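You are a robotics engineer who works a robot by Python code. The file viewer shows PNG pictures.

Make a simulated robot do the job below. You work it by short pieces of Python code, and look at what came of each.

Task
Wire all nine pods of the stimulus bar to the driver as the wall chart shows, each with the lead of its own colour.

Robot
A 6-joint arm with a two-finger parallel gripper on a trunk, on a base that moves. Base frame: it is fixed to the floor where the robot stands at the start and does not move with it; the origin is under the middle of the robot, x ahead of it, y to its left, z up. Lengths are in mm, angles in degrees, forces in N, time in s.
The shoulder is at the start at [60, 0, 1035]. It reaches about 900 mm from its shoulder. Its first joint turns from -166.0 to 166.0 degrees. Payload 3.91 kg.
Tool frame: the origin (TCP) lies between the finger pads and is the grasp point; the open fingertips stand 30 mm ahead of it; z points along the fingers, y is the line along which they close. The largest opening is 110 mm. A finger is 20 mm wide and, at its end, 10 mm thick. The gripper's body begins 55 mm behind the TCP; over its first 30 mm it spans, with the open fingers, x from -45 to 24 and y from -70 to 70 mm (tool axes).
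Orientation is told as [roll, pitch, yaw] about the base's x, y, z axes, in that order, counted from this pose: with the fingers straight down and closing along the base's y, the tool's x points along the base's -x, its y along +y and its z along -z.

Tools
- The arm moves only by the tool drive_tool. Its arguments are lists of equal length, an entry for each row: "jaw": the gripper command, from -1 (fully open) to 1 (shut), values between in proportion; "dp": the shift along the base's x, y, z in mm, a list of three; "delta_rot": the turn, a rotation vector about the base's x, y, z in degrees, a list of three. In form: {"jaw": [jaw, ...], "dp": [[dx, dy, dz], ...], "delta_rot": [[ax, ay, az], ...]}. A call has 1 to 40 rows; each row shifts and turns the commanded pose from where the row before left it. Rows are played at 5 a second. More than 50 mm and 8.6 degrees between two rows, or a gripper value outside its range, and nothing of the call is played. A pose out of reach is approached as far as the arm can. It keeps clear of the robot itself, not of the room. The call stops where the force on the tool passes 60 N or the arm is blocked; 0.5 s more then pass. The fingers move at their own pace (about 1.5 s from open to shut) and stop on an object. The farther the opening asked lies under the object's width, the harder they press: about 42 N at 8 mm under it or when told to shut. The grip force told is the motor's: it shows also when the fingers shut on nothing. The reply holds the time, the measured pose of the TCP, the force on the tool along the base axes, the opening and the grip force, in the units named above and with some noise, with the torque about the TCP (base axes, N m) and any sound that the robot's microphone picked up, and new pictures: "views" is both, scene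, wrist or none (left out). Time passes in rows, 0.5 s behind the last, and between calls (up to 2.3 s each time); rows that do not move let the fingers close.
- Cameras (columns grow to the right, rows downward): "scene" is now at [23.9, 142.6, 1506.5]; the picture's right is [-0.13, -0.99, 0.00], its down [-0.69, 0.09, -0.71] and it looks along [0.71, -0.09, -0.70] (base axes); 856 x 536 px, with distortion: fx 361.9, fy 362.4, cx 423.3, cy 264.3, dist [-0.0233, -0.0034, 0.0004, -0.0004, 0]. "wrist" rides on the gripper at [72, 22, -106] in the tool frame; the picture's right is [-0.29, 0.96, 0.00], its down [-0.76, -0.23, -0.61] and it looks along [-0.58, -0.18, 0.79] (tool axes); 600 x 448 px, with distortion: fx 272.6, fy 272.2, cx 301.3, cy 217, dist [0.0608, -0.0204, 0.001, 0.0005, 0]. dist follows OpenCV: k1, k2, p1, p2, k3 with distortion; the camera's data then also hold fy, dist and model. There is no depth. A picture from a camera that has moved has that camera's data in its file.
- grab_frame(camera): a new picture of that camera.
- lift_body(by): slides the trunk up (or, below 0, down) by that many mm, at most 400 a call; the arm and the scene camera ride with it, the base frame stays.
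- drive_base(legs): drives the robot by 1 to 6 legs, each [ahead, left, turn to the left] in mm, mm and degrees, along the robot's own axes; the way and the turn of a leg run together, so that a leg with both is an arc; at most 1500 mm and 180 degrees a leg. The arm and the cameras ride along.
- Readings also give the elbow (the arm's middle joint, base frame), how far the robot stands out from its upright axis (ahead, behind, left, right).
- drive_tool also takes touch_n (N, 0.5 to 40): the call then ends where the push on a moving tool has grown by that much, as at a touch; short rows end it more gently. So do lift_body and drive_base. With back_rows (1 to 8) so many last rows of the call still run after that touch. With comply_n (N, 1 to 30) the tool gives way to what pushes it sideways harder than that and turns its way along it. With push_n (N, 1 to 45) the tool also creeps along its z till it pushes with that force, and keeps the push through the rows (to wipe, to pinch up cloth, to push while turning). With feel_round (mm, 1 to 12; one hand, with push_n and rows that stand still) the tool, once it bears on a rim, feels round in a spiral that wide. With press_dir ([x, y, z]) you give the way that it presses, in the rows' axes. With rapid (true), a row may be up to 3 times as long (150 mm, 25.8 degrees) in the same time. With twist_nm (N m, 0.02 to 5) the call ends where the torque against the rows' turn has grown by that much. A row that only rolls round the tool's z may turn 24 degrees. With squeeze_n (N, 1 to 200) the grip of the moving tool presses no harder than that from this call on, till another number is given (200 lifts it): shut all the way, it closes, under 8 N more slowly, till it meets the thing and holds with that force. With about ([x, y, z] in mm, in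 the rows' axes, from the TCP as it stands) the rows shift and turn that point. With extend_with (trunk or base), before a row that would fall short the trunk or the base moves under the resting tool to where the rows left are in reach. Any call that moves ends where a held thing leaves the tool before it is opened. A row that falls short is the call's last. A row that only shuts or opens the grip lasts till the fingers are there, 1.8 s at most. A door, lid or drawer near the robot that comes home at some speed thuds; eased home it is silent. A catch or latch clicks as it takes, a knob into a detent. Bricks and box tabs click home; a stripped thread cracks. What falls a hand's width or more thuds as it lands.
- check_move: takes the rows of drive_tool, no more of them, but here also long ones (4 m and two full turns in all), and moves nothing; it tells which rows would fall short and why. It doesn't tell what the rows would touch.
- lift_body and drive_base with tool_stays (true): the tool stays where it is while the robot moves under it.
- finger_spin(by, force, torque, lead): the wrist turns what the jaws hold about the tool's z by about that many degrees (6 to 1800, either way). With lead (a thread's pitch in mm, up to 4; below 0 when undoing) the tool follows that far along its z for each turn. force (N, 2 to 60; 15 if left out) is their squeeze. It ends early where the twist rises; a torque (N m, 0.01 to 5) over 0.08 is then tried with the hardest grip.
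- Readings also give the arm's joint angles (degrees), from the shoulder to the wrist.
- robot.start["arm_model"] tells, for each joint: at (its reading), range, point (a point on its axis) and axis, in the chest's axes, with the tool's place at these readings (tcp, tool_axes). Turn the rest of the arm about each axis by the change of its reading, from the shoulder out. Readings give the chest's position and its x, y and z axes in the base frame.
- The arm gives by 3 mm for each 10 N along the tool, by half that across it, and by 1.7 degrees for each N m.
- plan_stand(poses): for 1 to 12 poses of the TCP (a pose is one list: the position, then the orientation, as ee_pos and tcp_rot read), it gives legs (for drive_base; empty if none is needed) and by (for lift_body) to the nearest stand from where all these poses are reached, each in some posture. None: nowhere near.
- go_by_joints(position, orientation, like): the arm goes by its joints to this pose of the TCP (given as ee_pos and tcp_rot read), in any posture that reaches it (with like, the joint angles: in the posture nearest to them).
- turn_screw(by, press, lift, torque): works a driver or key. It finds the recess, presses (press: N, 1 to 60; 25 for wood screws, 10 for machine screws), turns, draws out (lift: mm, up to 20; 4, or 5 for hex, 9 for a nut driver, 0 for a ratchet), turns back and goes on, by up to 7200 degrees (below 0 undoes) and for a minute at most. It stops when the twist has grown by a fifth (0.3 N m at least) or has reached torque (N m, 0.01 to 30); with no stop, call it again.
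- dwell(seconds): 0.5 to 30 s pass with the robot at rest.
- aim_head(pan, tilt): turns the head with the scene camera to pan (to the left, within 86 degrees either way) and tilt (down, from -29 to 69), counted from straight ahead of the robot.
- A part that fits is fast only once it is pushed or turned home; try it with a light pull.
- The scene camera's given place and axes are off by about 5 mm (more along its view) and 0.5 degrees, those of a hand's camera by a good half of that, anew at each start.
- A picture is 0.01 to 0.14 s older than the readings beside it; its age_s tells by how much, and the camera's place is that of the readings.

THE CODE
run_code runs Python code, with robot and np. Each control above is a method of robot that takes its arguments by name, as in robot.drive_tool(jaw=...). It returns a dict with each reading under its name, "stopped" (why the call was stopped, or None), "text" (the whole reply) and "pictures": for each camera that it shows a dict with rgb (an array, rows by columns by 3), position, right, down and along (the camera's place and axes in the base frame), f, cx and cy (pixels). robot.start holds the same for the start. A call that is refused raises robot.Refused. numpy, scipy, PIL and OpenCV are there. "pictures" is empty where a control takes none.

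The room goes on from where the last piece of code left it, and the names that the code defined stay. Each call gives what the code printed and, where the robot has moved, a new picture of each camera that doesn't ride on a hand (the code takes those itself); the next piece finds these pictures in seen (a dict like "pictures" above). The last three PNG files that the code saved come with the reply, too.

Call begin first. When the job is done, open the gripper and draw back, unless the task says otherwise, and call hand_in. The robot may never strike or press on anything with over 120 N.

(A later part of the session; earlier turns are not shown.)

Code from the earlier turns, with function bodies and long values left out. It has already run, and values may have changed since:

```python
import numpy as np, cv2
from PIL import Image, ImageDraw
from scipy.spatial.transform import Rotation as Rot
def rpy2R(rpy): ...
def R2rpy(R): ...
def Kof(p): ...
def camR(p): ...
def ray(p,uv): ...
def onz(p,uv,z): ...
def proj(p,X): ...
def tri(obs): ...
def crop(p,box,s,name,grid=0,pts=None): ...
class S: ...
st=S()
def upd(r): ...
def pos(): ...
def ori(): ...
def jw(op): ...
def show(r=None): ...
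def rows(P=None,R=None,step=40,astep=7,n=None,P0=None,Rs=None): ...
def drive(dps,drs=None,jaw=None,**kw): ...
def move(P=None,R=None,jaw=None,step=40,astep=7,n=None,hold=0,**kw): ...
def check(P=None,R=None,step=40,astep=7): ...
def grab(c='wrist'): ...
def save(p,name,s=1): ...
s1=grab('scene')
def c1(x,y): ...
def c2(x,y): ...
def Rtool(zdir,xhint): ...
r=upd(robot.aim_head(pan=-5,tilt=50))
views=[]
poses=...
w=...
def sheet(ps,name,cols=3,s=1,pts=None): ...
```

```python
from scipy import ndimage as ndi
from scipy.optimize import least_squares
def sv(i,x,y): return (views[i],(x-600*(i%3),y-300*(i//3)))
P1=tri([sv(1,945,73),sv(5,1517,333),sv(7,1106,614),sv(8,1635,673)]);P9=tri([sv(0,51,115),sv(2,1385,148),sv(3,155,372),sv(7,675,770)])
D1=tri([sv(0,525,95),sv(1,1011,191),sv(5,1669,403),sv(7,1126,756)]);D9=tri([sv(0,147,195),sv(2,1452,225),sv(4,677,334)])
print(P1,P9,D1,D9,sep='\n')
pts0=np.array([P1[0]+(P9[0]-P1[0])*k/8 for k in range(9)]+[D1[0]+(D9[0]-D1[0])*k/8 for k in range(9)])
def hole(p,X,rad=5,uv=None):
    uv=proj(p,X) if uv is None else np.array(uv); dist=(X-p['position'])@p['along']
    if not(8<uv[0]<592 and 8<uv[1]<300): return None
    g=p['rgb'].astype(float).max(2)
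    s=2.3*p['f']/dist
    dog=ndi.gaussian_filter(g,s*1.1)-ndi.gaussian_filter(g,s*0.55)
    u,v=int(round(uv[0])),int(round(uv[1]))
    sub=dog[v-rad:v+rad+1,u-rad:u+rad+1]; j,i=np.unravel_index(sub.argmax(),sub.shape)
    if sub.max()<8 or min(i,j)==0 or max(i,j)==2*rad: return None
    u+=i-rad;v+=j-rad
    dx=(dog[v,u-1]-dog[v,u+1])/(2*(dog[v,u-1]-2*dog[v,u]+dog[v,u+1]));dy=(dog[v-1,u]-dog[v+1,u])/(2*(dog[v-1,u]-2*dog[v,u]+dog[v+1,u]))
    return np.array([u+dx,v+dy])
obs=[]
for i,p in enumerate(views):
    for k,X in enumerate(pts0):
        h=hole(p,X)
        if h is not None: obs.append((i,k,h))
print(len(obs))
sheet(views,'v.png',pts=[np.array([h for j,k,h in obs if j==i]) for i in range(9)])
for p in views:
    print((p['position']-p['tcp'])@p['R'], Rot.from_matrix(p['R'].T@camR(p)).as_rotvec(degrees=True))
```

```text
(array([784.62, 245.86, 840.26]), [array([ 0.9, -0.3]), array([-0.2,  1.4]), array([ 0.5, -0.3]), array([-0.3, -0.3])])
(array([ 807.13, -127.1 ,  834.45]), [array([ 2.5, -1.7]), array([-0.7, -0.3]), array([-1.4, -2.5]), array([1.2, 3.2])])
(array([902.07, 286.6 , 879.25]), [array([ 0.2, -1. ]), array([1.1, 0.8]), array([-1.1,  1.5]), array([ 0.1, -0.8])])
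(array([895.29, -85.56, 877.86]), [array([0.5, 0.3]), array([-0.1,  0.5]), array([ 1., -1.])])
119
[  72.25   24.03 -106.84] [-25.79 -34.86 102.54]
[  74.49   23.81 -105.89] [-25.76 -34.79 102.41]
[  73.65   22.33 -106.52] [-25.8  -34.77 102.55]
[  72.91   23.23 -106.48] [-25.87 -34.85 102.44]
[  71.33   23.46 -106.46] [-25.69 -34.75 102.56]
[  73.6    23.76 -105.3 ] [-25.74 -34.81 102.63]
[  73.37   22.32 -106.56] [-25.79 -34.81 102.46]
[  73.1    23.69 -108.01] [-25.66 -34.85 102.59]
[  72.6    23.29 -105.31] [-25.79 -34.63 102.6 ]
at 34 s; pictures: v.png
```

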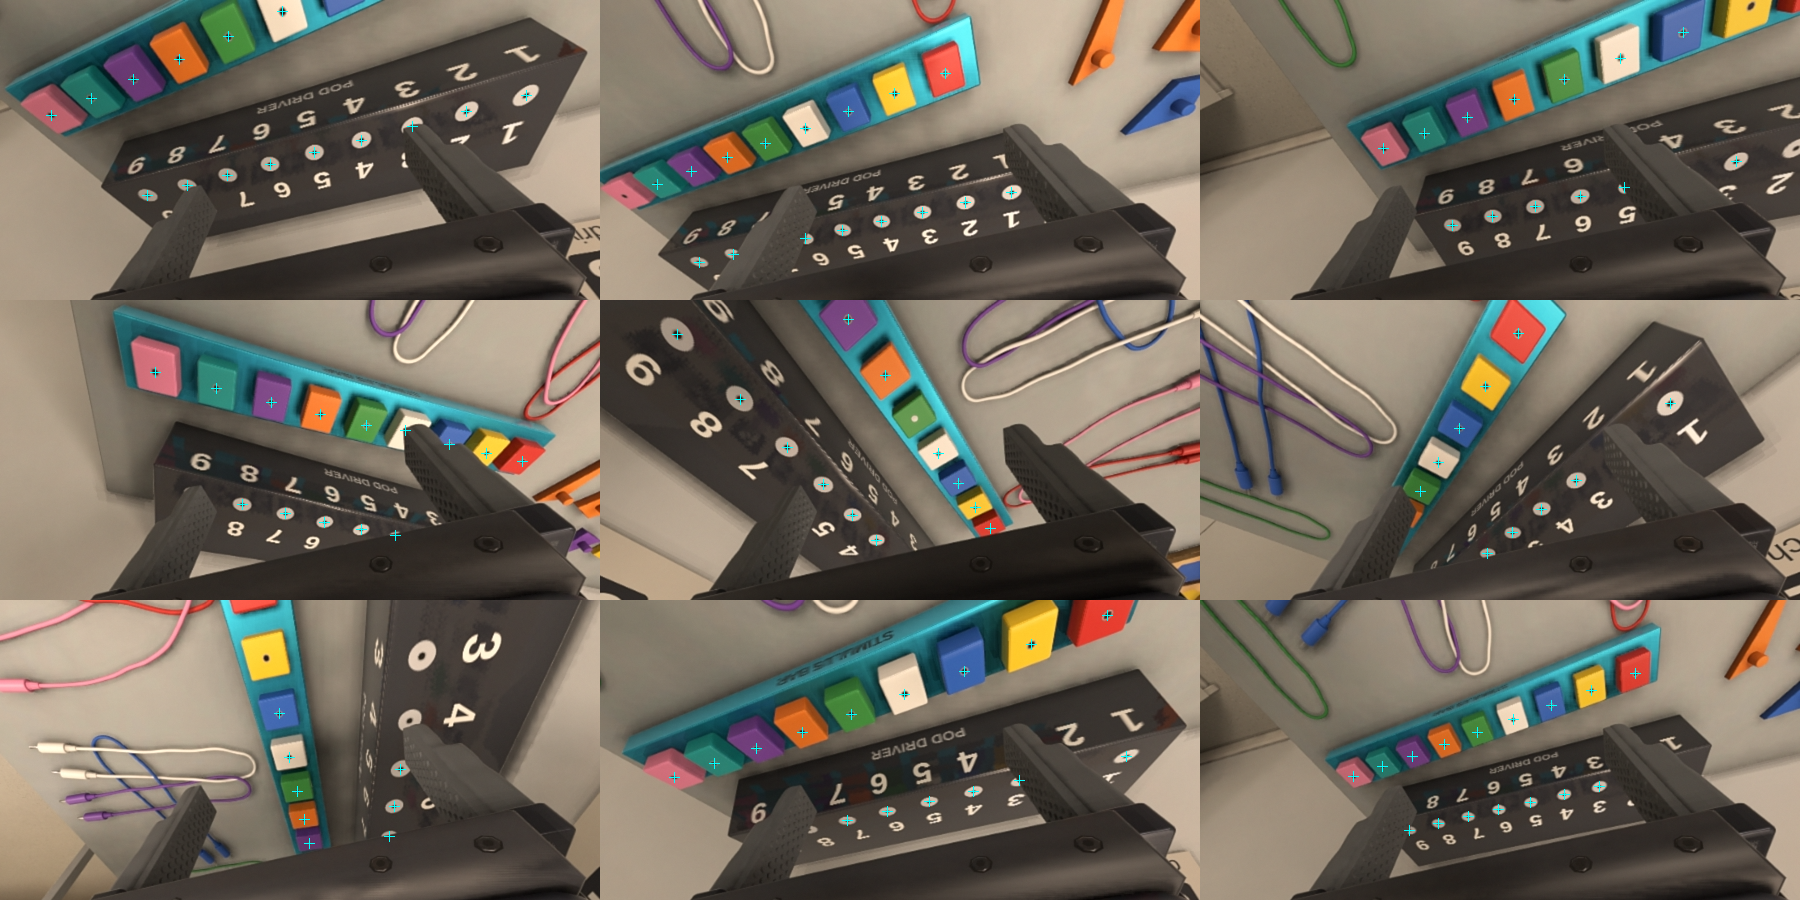

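```python
for i in range(4):
    r=upd(robot.dwell(seconds=0.5)); w=grab(); print(r['ee_pos'],r['tcp_rot'],w['position'],w['along'],r['force'])
def corr(p,x):
    q=dict(p); C=camR(p); q['position']=p['position']+C@x[:3]; C2=C@Rot.from_rotvec(x[3:6],degrees=True).as_matrix()
    q['right'],q['down'],q['along']=C2.T; return q
def res(x):
    ps=[corr(p,x[:6]) for p in views]; X=x[6:].reshape(-1,3)
    return np.concatenate([proj(ps[i],X[k])-h for i,k,h in obs]+[x[:3]/3*0.3,x[3:6]/0.3*0.3])
sol=least_squares(res,np.r_[np.zeros(6),pts0.ravel()],loss='soft_l1',f_scale=0.5)
print(sol.x[:6]); print(sol.x[6:].reshape(-1,3)); e=sol.fun[:-6].reshape(-1,2); print(np.median(np.abs(e)),np.sqrt((e**2).mean()))
for i in range(9):
    ee=np.array([e[n] for n,o in enumerate(obs) if o[0]==i]); print(i,np.median(ee,0),ee.std(0))
```

```text
[719.3, 101.8, 1061.0] [0.0, -10.0, -0.2] [ 629.5  125.4 1152.2] [ 0.71 -0.18 -0.68] [-0.3, 0.6, -0.6]
[719.3, 101.8, 1061.0] [0.0, -10.0, -0.2] [ 629.5  125.4 1152.2] [ 0.71 -0.18 -0.68] [-0.9, 0.3, -0.1]
[719.3, 101.8, 1061.0] [0.0, -10.0, -0.2] [ 629.5  125.4 1152.2] [ 0.71 -0.18 -0.68] [-0.8, 0.8, 0.7]
[719.3, 101.8, 1061.0] [0.0, -10.0, -0.2] [ 629.5  125.4 1152.2] [ 0.71 -0.18 -0.68] [0.9, -1.5, -0.2]
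[ 1.23  1.89  0.31 -0.06  0.05  0.01]
[[ 786.39  246.47  843.2 ]
 [ 789.    200.36  843.08]
 [ 791.88  154.2   842.58]
 [ 794.85  107.72  841.97]
 [ 797.14   61.67  842.58]
 [ 799.44   15.55  843.04]
 [ 801.91  -30.56  843.21]
 [ 804.09  -76.53  843.99]
 [ 806.66 -122.52  843.72]
 [ 903.73  287.17  881.71]
 [ 901.45  240.23  883.53]
 [ 902.39  194.81  880.68]
 [ 900.32  148.7   881.64]
 [ 900.16  102.34  880.78]
 [ 898.75   56.11  880.95]
 [ 897.78    9.95  880.76]
 [ 895.3   -36.15  882.18]
 [ 894.47  -82.55  881.98]]
0.2807965756548185 0.7137957310897305
0 [-0.68 -0.29] [0.42 0.17]
1 [ 1.   -0.04] [0.38 0.2 ]
2 [ 0.29 -0.19] [1.   0.43]
3 [-0.59  0.51] [0.86 1.36]
4 [-0.06 -0.15] [0.28 0.16]
5 [0.01 0.24] [0.19 0.24]
6 [-0.28  0.7 ] [0.28 0.22]
7 [ 0.81 -0.04] [0.54 0.23]
8 [-0.2 -0. ] [0.16 0.24]
at 36 s; pictures: scene
```

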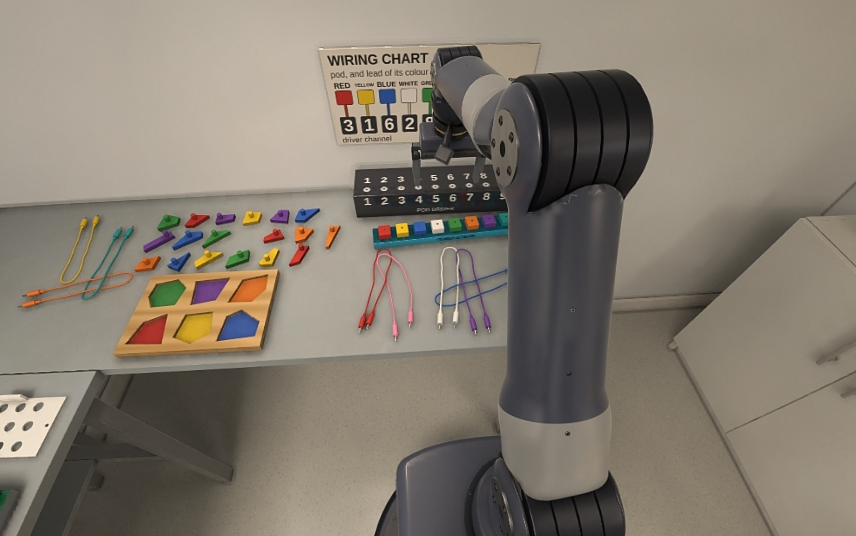

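```python
good=[o for n,o in enumerate(obs) if np.linalg.norm(e[n]-np.median([e[m] for m,q in enumerate(obs) if q[0]==o[0]],0))<0.9]
print(len(good))
def socks(x):
    return np.array([[x[0]+k*x[8]*np.sin(x[3]),x[1]-k*x[8]*np.cos(x[3]),x[2]] for k in range(9)]+[[x[4]+k*x[8]*np.sin(x[7]),x[5]-k*x[8]*np.cos(x[7]),x[6]] for k in range(9)])
def res2(x):
    d=x[15:].reshape(-1,6); ps=[corr(p,x[:6]+d[i]) for i,p in enumerate(views)]; X=socks(x[6:15])
    return np.concatenate([(proj(ps[i],X[k])-h)/0.2 for i,k,h in good]+[x[:3]/3,x[3:6]/0.3,(d[:,:3]/0.5).ravel(),(d[:,3:]/0.07).ravel()])
sol=least_squares(res2,np.r_[np.zeros(6),786,246,843,0.05,903,287,881,-0.02,46,np.zeros(54)],loss='soft_l1')
print(sol.x[:15]);print(sol.x[15:].reshape(-1,6)); print(np.sqrt((sol.fun[:2*len(good)]**2).mean())*0.2)
cov=np.linalg.inv(sol.jac.T@sol.jac); print(np.sqrt(np.diag(cov))[:15])
HC=sol.x[:6].copy(); SOCK=socks(sol.x[6:15]); print(SOCK)
offs=np.array([(p['position']-p['tcp'])@p['R'] for p in views]).mean(0); print(offs)
RC=Rot.from_matrix([p['R'].T@camR(p) for p in views]).mean().as_matrix(); print(RC)
def Rpick(a,th=45):
    a=np.array([a[0],a[1],0.]);a/=np.linalg.norm(a); s,c=np.sin(np.radians(th)),np.cos(np.radians(th)); Z=np.array([0,0,1.])
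    return Rtool(a*s-Z*c,a*c+Z*s)
print(check([520,-128,900],Rpick([-1,0])))
move([520,-128,900],Rpick([-1,0]),hold=3); show()
g1=grab(); save(g1,'w.png',2)
```

```text
113
[  1.07   1.54   1.66  -0.03   0.1    0.03 786.97 246.4  842.37   0.06 904.34 287.13 880.48  -0.03  46.17]
[[-0.54 -0.23 -0.2   0.07  0.01 -0.02]
 [ 0.85  0.09  0.02  0.   -0.    0.07]
 [ 0.51 -0.19 -0.05  0.02  0.04 -0.03]
 [-0.35  0.47 -0.38 -0.02 -0.02 -0.01]
 [-0.28 -0.19  0.16 -0.01 -0.01  0.01]
 [ 0.06  0.24 -0.68 -0.02 -0.02  0.05]
 [-0.26  0.55  0.63 -0.02 -0.02  0.02]
 [ 0.56 -0.48  0.74  0.01  0.02 -0.  ]
 [-0.08 -0.08  0.01 -0.01  0.01 -0.1 ]]
0.1355657897095137
[0.63 1.55 1.7  0.07 0.11 0.1  0.6  0.72 2.22 0.   0.67 0.83 2.2  0.   0.17]
[[ 786.97  246.4   842.37]
 [ 789.53  200.3   842.37]
 [ 792.09  154.21  842.37]
 [ 794.65  108.11  842.37]
 [ 797.21   62.01  842.37]
 [ 799.77   15.91  842.37]
 [ 802.32  -30.19  842.37]
 [ 804.88  -76.29  842.37]
 [ 807.44 -122.39  842.37]
 [ 904.34  287.13  880.48]
 [ 903.16  240.98  880.48]
 [ 901.98  194.83  880.48]
 [ 900.8   148.67  880.48]
 [ 899.62  102.52  880.48]
 [ 898.44   56.36  880.48]
 [ 897.26   10.21  880.48]
 [ 896.08  -35.95  880.48]
 [ 894.9   -82.1   880.48]]
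[  73.03   23.32 -106.37]
[[-0.29 -0.76 -0.58]
 [ 0.96 -0.23 -0.18]
 [ 0.   -0.61  0.79]]
every row is in reach
t 39.4 pos [521.8, -126.9, 899.1] rot [0.3, 45.1, 0.1] F [0.2, 1.2, 0.1] T [0.0, 0.02, 0.03] op 110.0 gf 0.2 stop None q [20.3, 56.0, 0.0, 69.5, -14.2, 97.5, -16.7] []
at 39 s; pictures: scene, w.png
```

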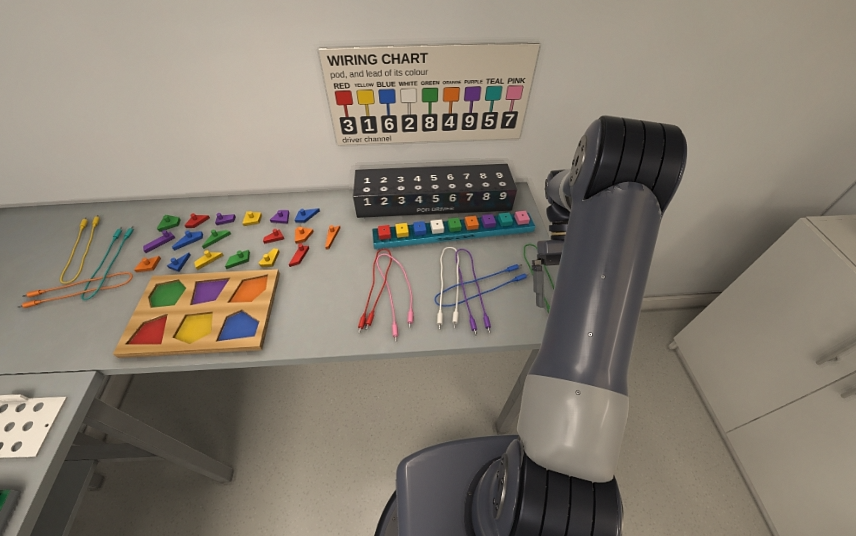

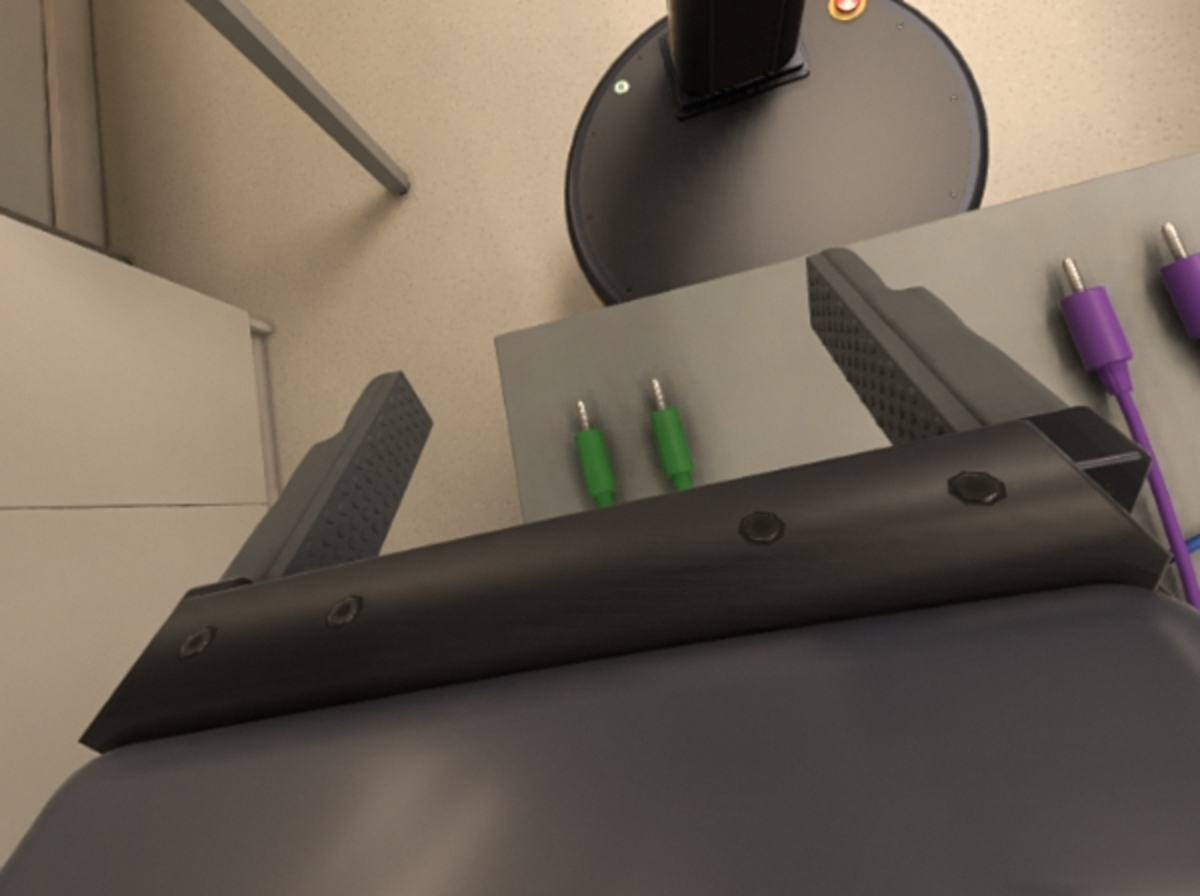

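```python
def toolcam(p=None):
    q=dict(views[0]); q['position']=offs.copy(); q['right'],q['down'],q['along']=RC.T; q=corr(q,HC)
    if p is not None: q['rgb']=p['rgb']
    return q
tc=toolcam(g1); print(tc['position'])
cs=[[x,y,z] for x in(-10,10) for y in (-55,55) for z in (30,10)]
im1=crop(tc,(160,160,240,240),7,None,grid=10,pts=proj(tc,cs)); im2=crop(tc,(380,110,460,190),7,None,grid=10,pts=proj(tc,cs))
o=Image.new('RGB',(1120,560));o.paste(im1,(0,0));o.paste(im2,(560,0));o.save('f.png')
print(proj(tc,cs))
move([520,-60,860],Rpick([-1,0]),jaw=jw(26),hold=3); show()
g2=grab()
r=move([520,-60,825],step=2,touch_n=3); show(); print(r['text'])
g3=grab()
move([520,-60,870]); show()
```

```text
[  70.59   23.7  -105.99]
[[216.58 211.4 ]
 [207.69 232.64]
 [399.21 164.06]
 [410.97 182.79]
 [199.92 184.44]
 [188.43 204.43]
 [396.19 129.06]
 [408.6  145.12]]
t 40.6 pos [519.1, -60.7, 859.5] rot [-0.1, 45.1, 0.0] F [-0.1, -0.8, 0.6] T [-0.01, -0.03, -0.02] op 26.1 gf 0.0 stop None q [13.4, 57.8, 0.0, 74.9, -9.6, 91.5, -9.8] []
STOPPED stopped in row 18: the force on the tool changed by as much as was asked; the commanded pose now lies on the row's line, as far along as the tool got
t 44.9 pos [519.5, -61.8, 828.6] rot [-0.1, 45.1, 0.0] F [-0.1, -0.7, 0.0] T [0.02, -0.03, -0.02] op 26.1 gf 0.0 stop stopped in row 18: the force on the tool changed by as much as was asked; the commanded pose now lies on the row's line, as far along as the tool got q [13.5, 61.5, 0.0, 74.1, -9.6, 88.6, -9.4] []
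t: 44.9
ee_pos: [519.5, -61.8, 828.6]
tcp_rot: [-0.1, 45.1, 0.0]
force: [-0.1, -0.7, 0.0]
ft_torque: [0.02, -0.03, -0.02]
opening: 26.1
gripper_force: 0.0
joint angles: [13.5, 61.5, 0.0, 74.1, -9.6, 88.6, -9.4]
elbow: [457.9, -11.6, 1237.9]
joints allow a turn about the tool's z of: [180.0, -160.0]
trunk travel left (down, up): [-475.0, 115.0]
robot x, y, heading: [98.6, 61.3, -0.1]
stands out: [624.0, 296.0, 296.0, 296.0]
chest position: [100.6, 60.2, 1034.9]
chest axes: [[1.0, 0.0, -0.001], [0.0, 1.0, -0.0001], [0.001, 0.0001, 1.0]]
head pan, tilt: [-5.0, 50.0]
stopped in row 18: the force on the tool changed by as much as was asked; the commanded pose now lies on the row's line, as far along as the tool got
t 45.6 pos [520.0, -60.9, 869.8] rot [-0.2, 44.9, 0.1] F [-0.4, 0.1, -0.1] T [0.0, 0.01, 0.0] op 26.1 gf 0.1 stop None q [13.3, 56.6, 0.0, 74.8, -9.5, 92.6, -9.9] []
at 46 s; pictures: scene, f.png
```

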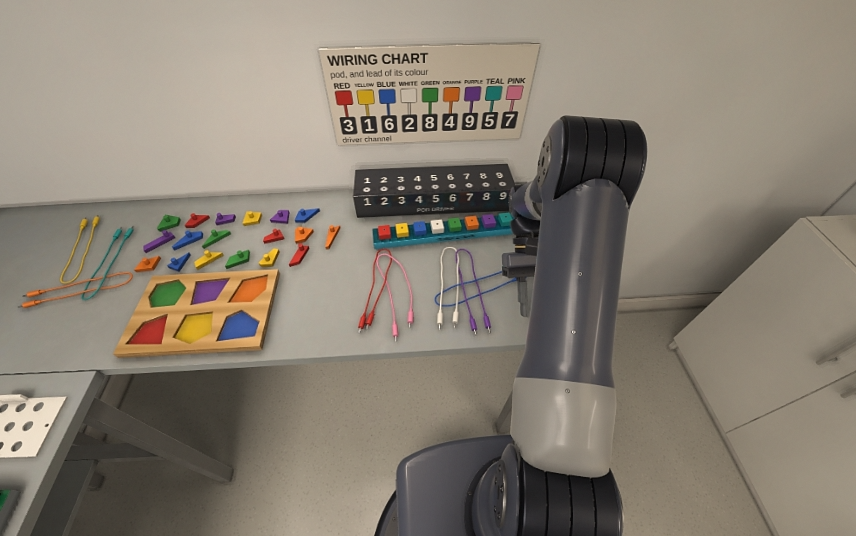

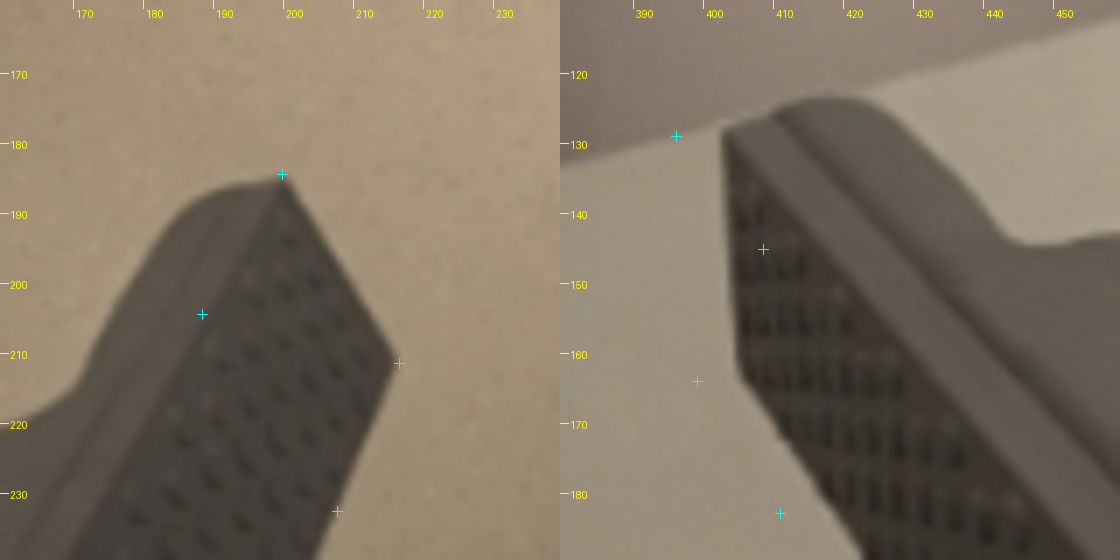

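```python
fo=[]
for op in (110,70,40,14):
    drive([[0,0,0]]*4,jaw=jw(op)); w=grab(); fo.append((st.r['opening'],w))
o=Image.new('RGB',(1600,900))
for i,(op,w) in enumerate(fo):
    tc=toolcam(w)
    for j,sg in enumerate((-1,1)):
        cs=[[x,sg*op/2,30] for x in(10,-10)]; uv=proj(tc,cs); c=uv.mean(0).astype(int); print(op,sg,uv.ravel())
        o.paste(crop(tc,(c[0]-22,c[1]-25,c[0]+22,c[1]+25),9,None,grid=5,pts=uv),(400*i,450*j))
o.save('f.png')
```

```text
110.1 -1 [199.84 184.46 216.51 211.41]
110.1 1 [396.29 129.03 399.3  164.03]
70.0 -1 [232.1  175.59 246.71 203.67]
70.0 1 [356.12 140.63 362.19 173.75]
39.9 -1 [257.11 168.65 270.08 197.65]
39.9 1 [327.56 148.8  335.71 180.65]
13.9 -1 [279.34 162.44 290.82 192.3 ]
13.9 1 [303.85 155.53 313.66 186.38]
at 52 s; pictures: scene, f.png
```

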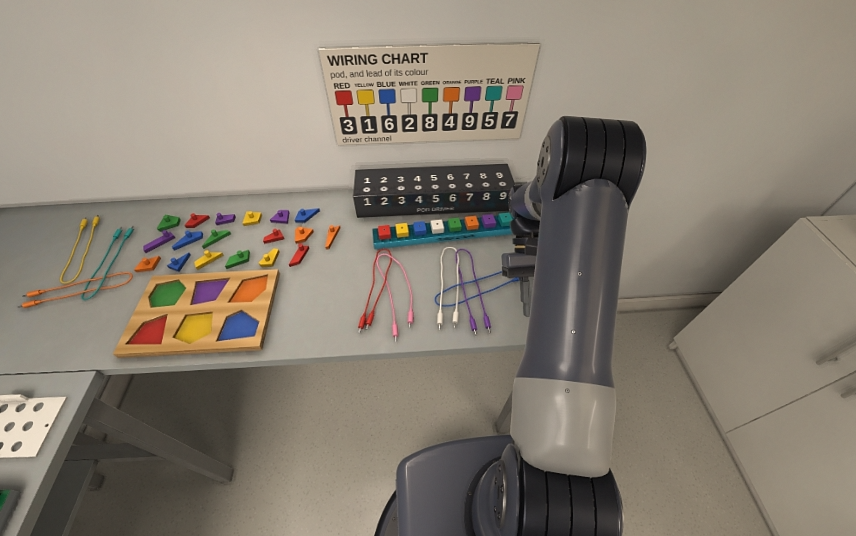

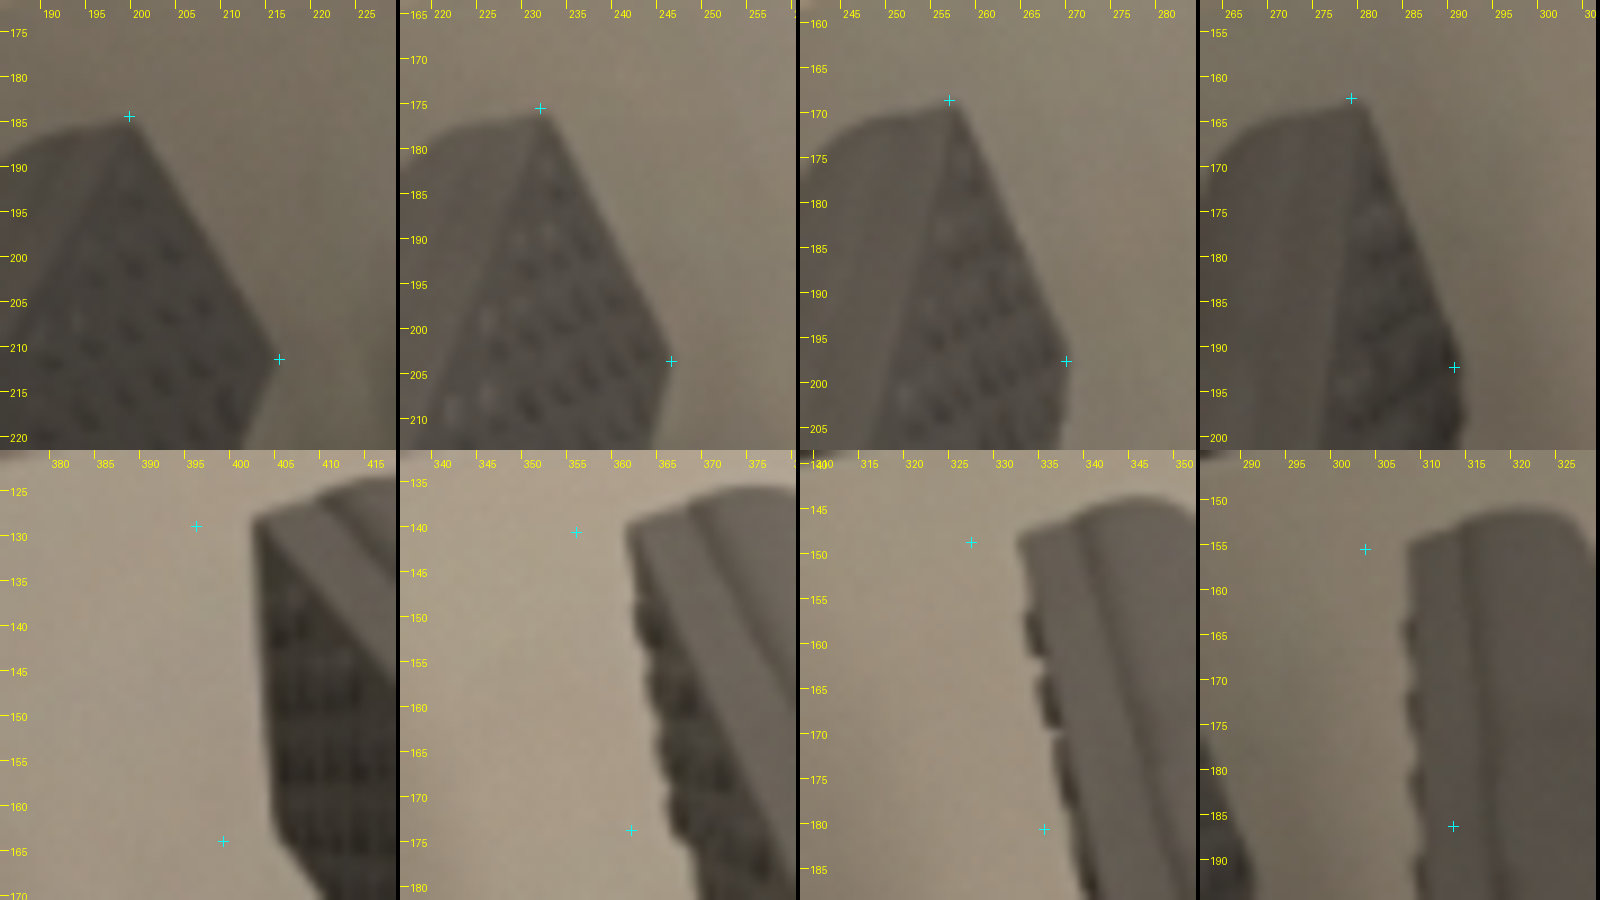

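```python
fobs=[(110.1,-1,1,(200.3,184.8)),(110.1,1,1,(402.5,128.0)),(110.1,-1,-1,(216.5,211.3)),(110.1,1,-1,(405.0,163.3)),(70,-1,1,(232.7,176.0)),(70,1,1,(361.6,139.6)),(70,-1,-1,(246.8,203.3)),(39.9,-1,1,(258.0,168.9)),(39.9,1,1,(332.6,147.9)),(39.9,-1,-1,(270.6,197.3)),(13.9,-1,1,(280.8,162.8)),(13.9,1,1,(308.5,154.8))]
tc0=dict(views[0]); tc0['position']=offs.copy(); tc0['right'],tc0['down'],tc0['along']=RC.T
def res3(x):
    f=x[-6:]; t=corr(tc0,x[:6]); t['position']=t['position']+f[3:6]
    rr=[(proj(t,[sx*f[0],sy*(op/2+f[1]),f[2]])-uv)/0.3 for op,sy,sx,uv in fobs]
    return np.concatenate([res2(x[:-6])]+rr+[[(f[0]-10)/0.5,f[1]/1,(f[2]-30)/0.3],f[3:6]/0.3])
sol3=least_squares(res3,np.r_[sol.x,10,0,30,0,0,0],loss='soft_l1')
print(sol3.x[:15],sol3.x[-6:]); print(sol3.fun[-30:]); cov=np.linalg.inv(sol3.jac.T@sol3.jac); print(np.sqrt(np.diag(cov))[:15])
HC=sol3.x[:6].copy(); SOCK=socks(sol3.x[6:15]); print(SOCK)
TC=corr(tc0,HC); TC['position']=TC['position']+sol3.x[-3:]; print(TC['position'])
def toolcam(p=None):
    q=dict(TC)
    if p is not None: q['rgb']=p['rgb']
    return q
def gw():
    p=grab('wrist'); q=corr(p,HC)
    # TCP pose as the camera's reading gives it, averaged with the arm's reading
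    Rt=camR(q)@camR(TC).T; Pt=q['position']-Rt@TC['position']
    q['tcp_c']=Pt; q['R_c']=Rt
    return q
G1=corr(g1,HC)
crop(G1,(270,175,370,265),10,'f.png',grid=10)
```

```text
[  0.33   1.33   2.96  -0.02   0.19  -0.05 786.88 245.47 842.09   0.06 903.79 286.32 880.06  -0.02  46.02] [ 9.75  0.92 29.98 -0.06 -1.02  0.02]
[-0.43 -0.21 -0.09  0.24  0.   -0.09 -0.4  -1.87  0.17 -0.51  0.08  0.6   0.74  0.65  0.01 -0.01  0.06  0.42  0.15  0.51 -1.16 -0.42  0.15  0.05 -0.5   0.92
 -0.07 -0.19 -3.4   0.07]
[0.49 0.41 0.54 0.07 0.07 0.06 0.41 0.6  0.77 0.   0.54 0.67 0.73 0.   0.12]
[[ 786.88  245.47  842.09]
 [ 789.53  199.53  842.09]
 [ 792.18  153.59  842.09]
 [ 794.83  107.64  842.09]
 [ 797.48   61.7   842.09]
 [ 800.13   15.76  842.09]
 [ 802.77  -30.19  842.09]
 [ 805.42  -76.13  842.09]
 [ 808.07 -122.07  842.09]
 [ 903.79  286.32  880.06]
 [ 902.71  240.31  880.06]
 [ 901.64  194.3   880.06]
 [ 900.56  148.3   880.06]
 [ 899.48  102.29  880.06]
 [ 898.4    56.28  880.06]
 [ 897.32   10.28  880.06]
 [ 896.24  -35.73  880.06]
 [ 895.16  -81.74  880.06]]
[  70.15   21.79 -104.82]
at 52 s; pictures: f.png
```

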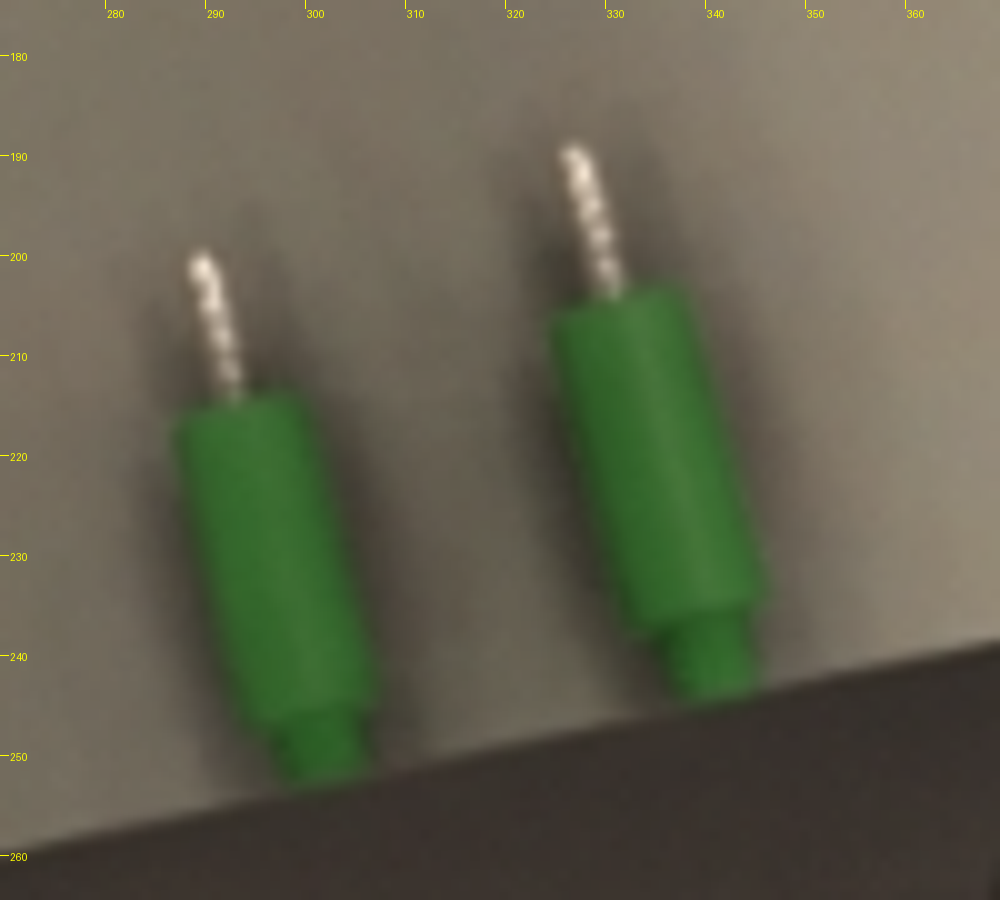

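```python
def cc(x,y): return (270+x/10-.5,175+y/10-.5)
z=805.5
A=[onz(G1,cc(*q),z) for q in [(570,143),(618,298),(700,620),(550,320),(683,285),(630,632),(768,595)]]
print(np.array(A)); print(np.linalg.norm(A[0]-A[1]),np.linalg.norm(A[1]-A[2]),np.linalg.norm(A[3]-A[4]),np.linalg.norm(A[5]-A[6]))
B=[onz(G1,cc(*q),z) for q in [(198,252),(238,402),(313,718)]]; print(np.array(B))
move([560,-100,880],Rpick([-1,0]),jaw=jw(60),hold=3); g4=gw(); show(); print(g4['tcp_c']); 
crop(g4,(200,60,600,260),4,'f.png',grid=20,pts=proj(g4,A[:3]+B))
```

```text
[[ 494.86 -119.36  805.5 ]
 [ 508.18 -118.42  805.5 ]
 [ 534.7  -117.91  805.5 ]
 [ 508.6  -124.11  805.5 ]
 [ 508.41 -113.18  805.5 ]
 [ 534.43 -123.47  805.5 ]
 [ 533.94 -112.33  805.5 ]]
13.346154423441396 26.525196909734724 10.937617503353437 11.146370006549242
[[ 496.01 -151.27  805.5 ]
 [ 509.07 -150.56  805.5 ]
 [ 535.64 -149.86  805.5 ]]
t 53.1 pos [559.6, -100.0, 881.2] rot [-0.2, 44.8, -0.1] F [0.5, 0.0, 0.1] T [-0.02, -0.01, -0.01] op 59.8 gf 0.0 stop None q [16.4, 60.9, 0.0, 62.8, -11.8, 99.6, -13.7] []
[557.94 -98.39 880.58]
at 53 s; pictures: scene, f.png
```

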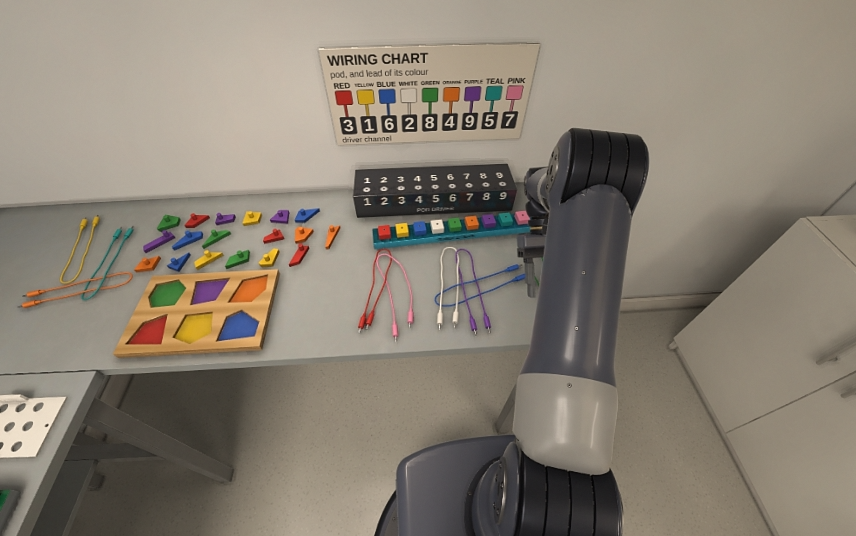

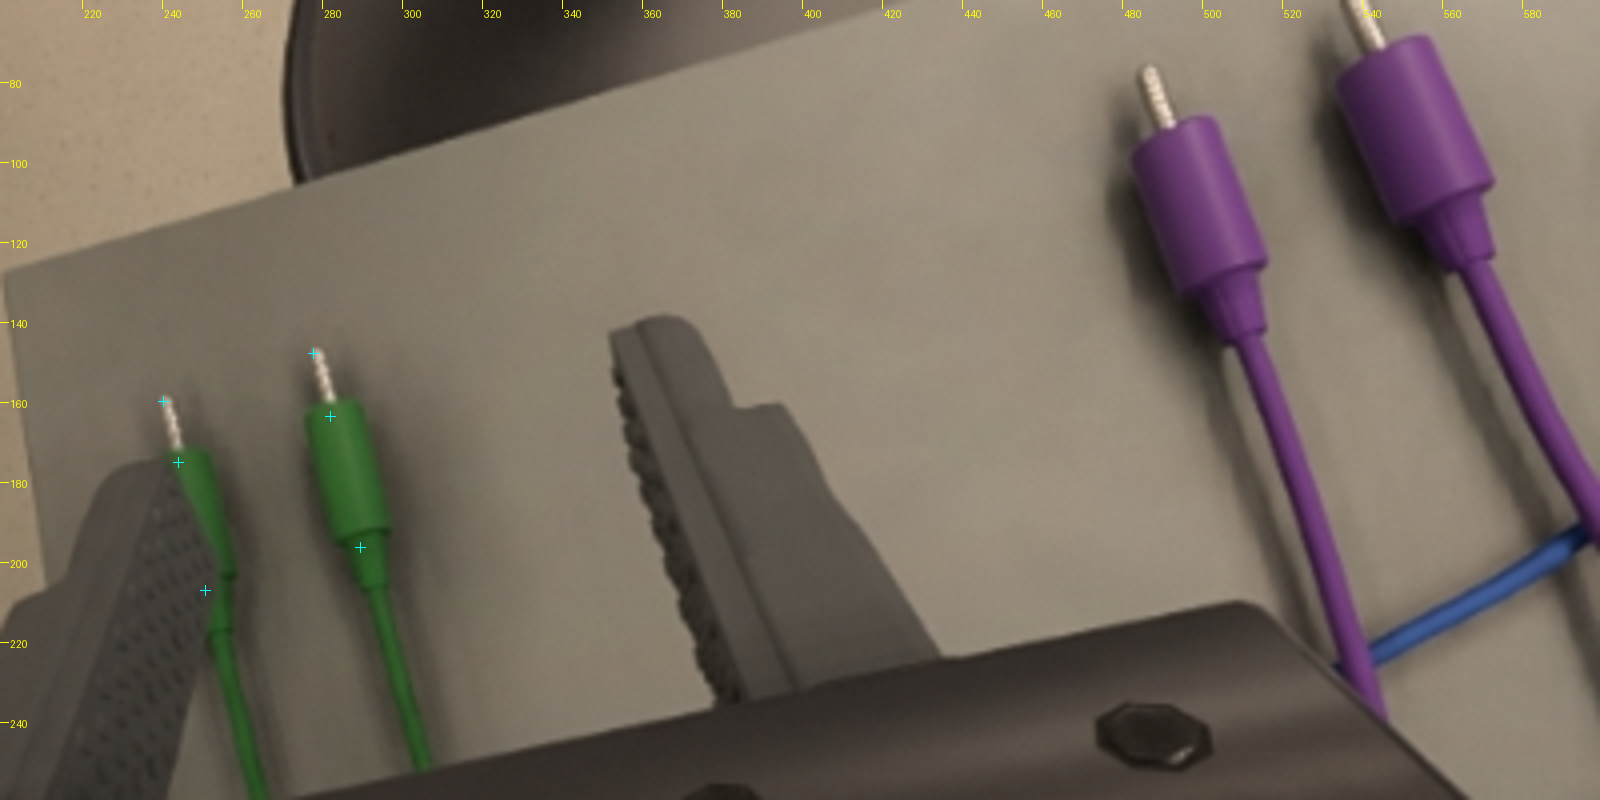

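```python
lib3=r'''
from scipy.optimize import minimize
TZ=800.; PR=5.5; BL=26.; PIN=14.
def circ(c,a,r,n=20):
    u=np.cross(a,[0.3,0.5,0.81]);u/=np.linalg.norm(u);v=np.cross(a,u);t=np.arange(n)*2*np.pi/n
    return c+r*(np.outer(np.cos(t),u)+np.outer(np.sin(t),v))
def plugparts(F,a):
    return [np.r_[circ(F,a,PR),circ(F-BL*a,a,PR)],np.r_[circ(F-BL*a,a,3.6),circ(F-(BL+10)*a,a,2.6)],np.r_[circ(F,a,1.5),circ(F+(PIN-1)*a,a,1.5),[F+PIN*a]]]
def hull(p,X): return cv2.convexHull(proj(p,X).astype(np.float32))[:,0]
def fingers(op):
    out=[]
    for s in(-1,1):
        out.append(np.array([[x,s*(op/2+y),z] for x in(-10,10) for y in(0,11.5) for z in(-55,30)]))
        out.append(np.array([[x,s*(op/2+y),z] for x in(-10,10) for y in(0,17) for z in(-55,6)]))
    return out
def sdf(h,U):
    d=np.full(U.shape[:-1],-1e9); n=len(h); c=h.mean(0)
    for i in range(n):
        e=h[(i+1)%n]-h[i]; L=np.hypot(*e)
        if L<1e-6: continue
        nn=np.array([e[1],-e[0]])/L
        if (c-h[i])@nn>0: nn=-nn
        d=np.maximum(d,(U-h[i])@nn)
    return d
def colmask(p,col):
    im=p['rgb'].astype(float); hsv=cv2.cvtColor((im/np.array([1.0,0.93,0.82])/300).astype(np.float32),cv2.COLOR_RGB2HSV)
    H,S,V=hsv[...,0],hsv[...,1],hsv[...,2]
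    if col=='white':
        return V*(S<0.3)
    h0,w,s0={'red':(2,14,.75),'pink':(340,17,.42),'green':(122,30,.55),'blue':(220,20,.68),'purple':(276,25,.58),'yellow':(52,14,.75),'orange':(27,13,.75),'teal':(180,22,.65)}[col]
    dh=np.abs((H-h0+180)%360-180)
    return np.clip((S-0.25*s0)/(0.55*s0),0,1)*np.clip((1.6*w-dh)/(0.6*w),0,1)
def fitplug(p,col,f,x0,op=None,sc=None,pad=9,prior=None):
    F,a=f(x0); uv=proj(p,np.concatenate(plugparts(F,a)[:2])); lo=np.maximum(uv.min(0).astype(int)-pad,0); hi=np.minimum(uv.max(0).astype(int)+pad,[599,447])
    U=np.stack(np.meshgrid(np.arange(lo[0],hi[0]),np.arange(lo[1],hi[1])),-1).astype(float)
    M=colmask(p,col)[lo[1]:hi[1],lo[0]:hi[0]]
    W=np.ones(M.shape)
    if op is not None:
        for k,fg in enumerate(fingers(op)):
            if k>=2 or op>15: W*=sdf(hull(TC,fg),U)>0.5
    W*=(U[...,1]<300-(U[...,0]-95)*0.213-6)
    if col=='white':
        hiV=np.percentile(M[W>0],93); loV=np.percentile(M[W>0],50); M=np.clip((M-loV)/(0.7*(hiV-loV)),0,1)
    def model(x):
        F,a=f(x); P=plugparts(F,a); return np.minimum(sdf(hull(p,P[0]),U),sdf(hull(p,P[1]),U))
    def cost(x):
        d=model(x); m=1/(1+np.exp(np.clip(d/0.5,-30,30)))
        return (W*m*(1-2*M)).sum()+(0 if prior is None else prior(x))
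    x0=np.array(x0,float); sc=np.array(sc if sc is not None else [2.]*len(x0),float)
    for it in range(2):
        s=minimize(cost,x0,method='Nelder-Mead',options=dict(initial_simplex=np.r_[[x0],x0+np.diag(sc)],xatol=0.02,fatol=0.02)); x0=s.x; sc=sc*0.5
    d=model(x0); return x0,float((M*W)[d<0].sum()/max(1,W[d<0].sum()))
def overlay(p,plugs,name=None,s=8,half=45,extra=None,c=None):
    c=proj(p,plugs[0][0]-8*plugs[0][1]).astype(int) if c is None else np.array(c).astype(int); box=(c[0]-half,c[1]-half,c[0]+half,c[1]+half)
    im=crop(p,box,s,None,grid=10,pts=extra); d=ImageDraw.Draw(im)
    for F,a in plugs:
        for P in plugparts(F,a):
            h=(hull(p,P)-box[:2]+.5)*s; d.line([tuple(q) for q in np.r_[h,h[:1]]],fill=(255,0,255))
    if name: im.save(name)
    return im
def ontable(x): return np.array([x[0],x[1],TZ+PR]),np.array([np.cos(np.radians(x[2])),np.sin(np.radians(x[2])),0.])
def side(ims,name):
    o=Image.new('RGB',(sum(i.width for i in ims),max(i.height for i in ims)));x=0
    for i in ims: o.paste(i,(x,0));x+=i.width
    o.save(name)
CORNER=np.array([-10,0,30.])
def gripP(x,th=45,back=19.5,h=0.7):
    F,a=ontable(x); R=Rpick(a,th); C=F-back*a; C[2]=TZ+h
    return C-R@CORNER,R
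'''
open('lib3.py','w').write(lib3); exec(lib3)
x,q=fitplug(g4,'green',ontable,[508,-118,182],op=60); print(x,q)
P,R=gripP(x); move(P+[0,0,22],R,jaw=jw(22),hold=3); show()
g5=gw(); print(g5['tcp_c'],P); x5,q=fitplug(g5,'green',ontable,x,op=22); print(x5,q)
side([overlay(g4,[ontable(x)]),overlay(g5,[ontable(x5)])],'f.png')
```

```text
[ 507.85 -117.85  181.95] 0.9818782786154318
t 54.2 pos [541.3, -115.9, 850.5] rot [-0.3, 44.8, 1.4] F [0.0, 0.9, -0.2] T [0.0, 0.0, 0.01] op 21.9 gf 0.1 stop None q [18.1, 62.5, 0.0, 66.2, -13.9, 94.2, -15.2] []
[ 538.84 -114.89  849.32] [ 541.48 -116.71  828.98]
[ 507.27 -117.75  181.78] 0.9698275362238356
at 54 s; pictures: scene, f.png
```

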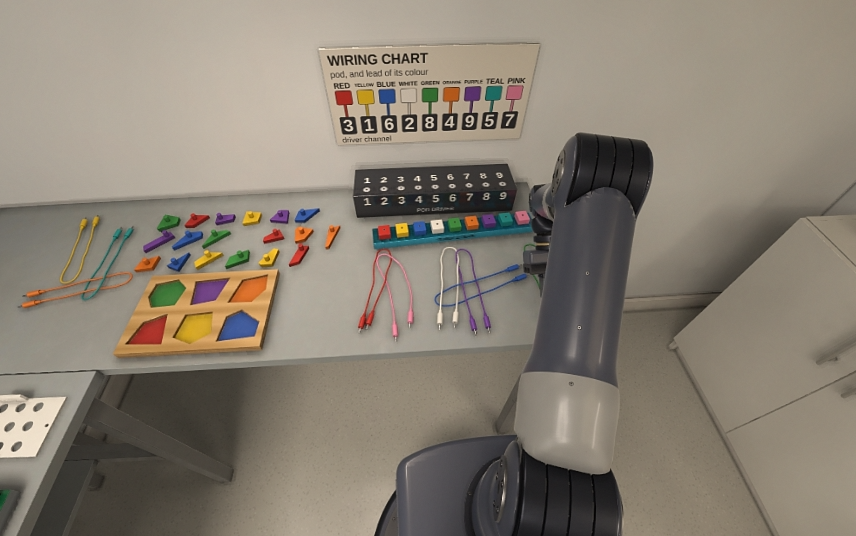

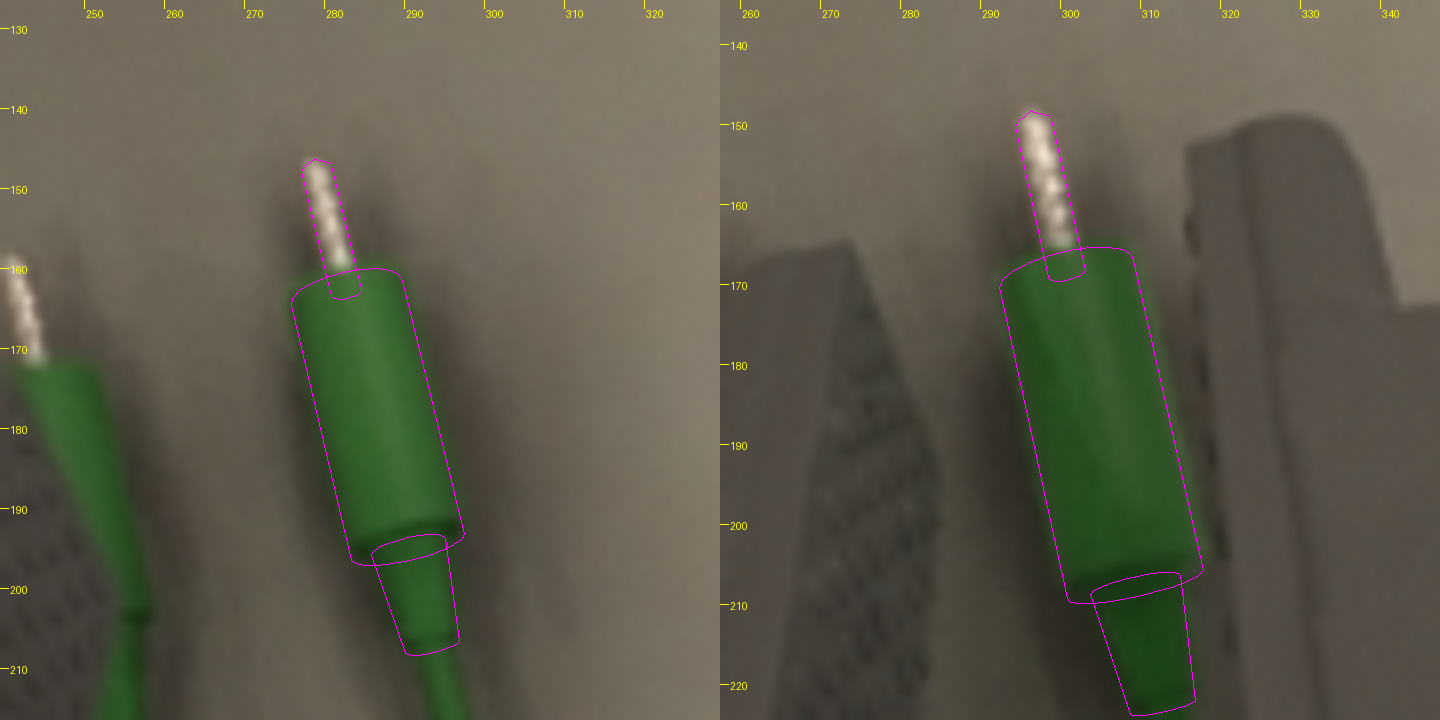

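```python
def rel(dp=(0,0,0),dR=None,step=40,astep=7,hold=0,n=None,**kw):
    return move(pos()+np.array(dp,float),None if dR is None else dR@ori(),step=step,astep=astep,hold=hold,n=n,**kw)
P,R=gripP(x5); d=P-g5['tcp_c']; print(d)
rel([d[0],d[1],d[2]+5],R@g5['R_c'].T,hold=2); show()
r=rel([0,0,-8],step=1,touch_n=2.5); show()
rel([0,0,0.5]); g6=gw(); print(g6['tcp_c'],P)
drive([[0,0,0]]*3,jaw=1); show()
g7=gw()
rel([0,0,40],step=10,hold=2); show(); g8=gw()
def inhand(x):
    # slide, sideways (in the finger plane), pitch, y offset, yaw
    t=np.radians(45+x[2]); a0=np.array([.7071,0,.7071]); n0=np.array([.7071,0,-.7071]); a=np.array([np.cos(t),np.radians(x[4]) if len(x)>4 else 0,np.sin(t)]); a/=np.linalg.norm(a)
    G=CORNER+n0*x[1]+np.array([0,x[3] if len(x)>3 else 0,0]); return G+a*x[0],a
side([overlay(toolcam(g),[inhand([19.5,4.8,0])],s=6) for g in (g6,g7,g8)],'f.png')
```

```text
[  2.05  -1.81 -20.34]
t 54.9 pos [541.8, -117.7, 834.2] rot [0.4, 45.0, 2.5] F [-0.4, 0.1, -0.1] T [0.03, 0.0, 0.01] op 21.9 gf 0.0 stop None q [18.2, 64.6, 0.0, 65.1, -14.0, 93.2, -15.7] []
t 56.7 pos [543.6, -118.7, 828.0] rot [0.4, 45.0, 2.5] F [-0.5, -0.5, 0.5] T [-0.01, 0.02, -0.04] op 21.9 gf 0.0 stop None q [18.3, 65.3, 0.0, 64.8, -14.0, 92.7, -15.6] []
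[ 542.7  -119.22  827.46] [ 540.89 -116.7   828.98]
t 58.2 pos [543.6, -118.8, 827.9] rot [0.2, 45.1, 2.3] F [0.6, -1.6, 2.6] T [-0.06, 0.0, -0.01] op 9.9 gf 42.2 stop None q [18.2, 65.4, 0.0, 64.8, -14.1, 92.8, -15.5] []
t 59.7 pos [542.8, -118.0, 867.4] rot [0.3, 45.0, 2.4] F [0.1, 0.8, 0.0] T [0.01, -0.02, 0.01] op 9.9 gf 42.3 stop None q [18.2, 61.0, 0.0, 65.5, -14.1, 96.4, -16.5] []
at 60 s; pictures: scene, f.png
```

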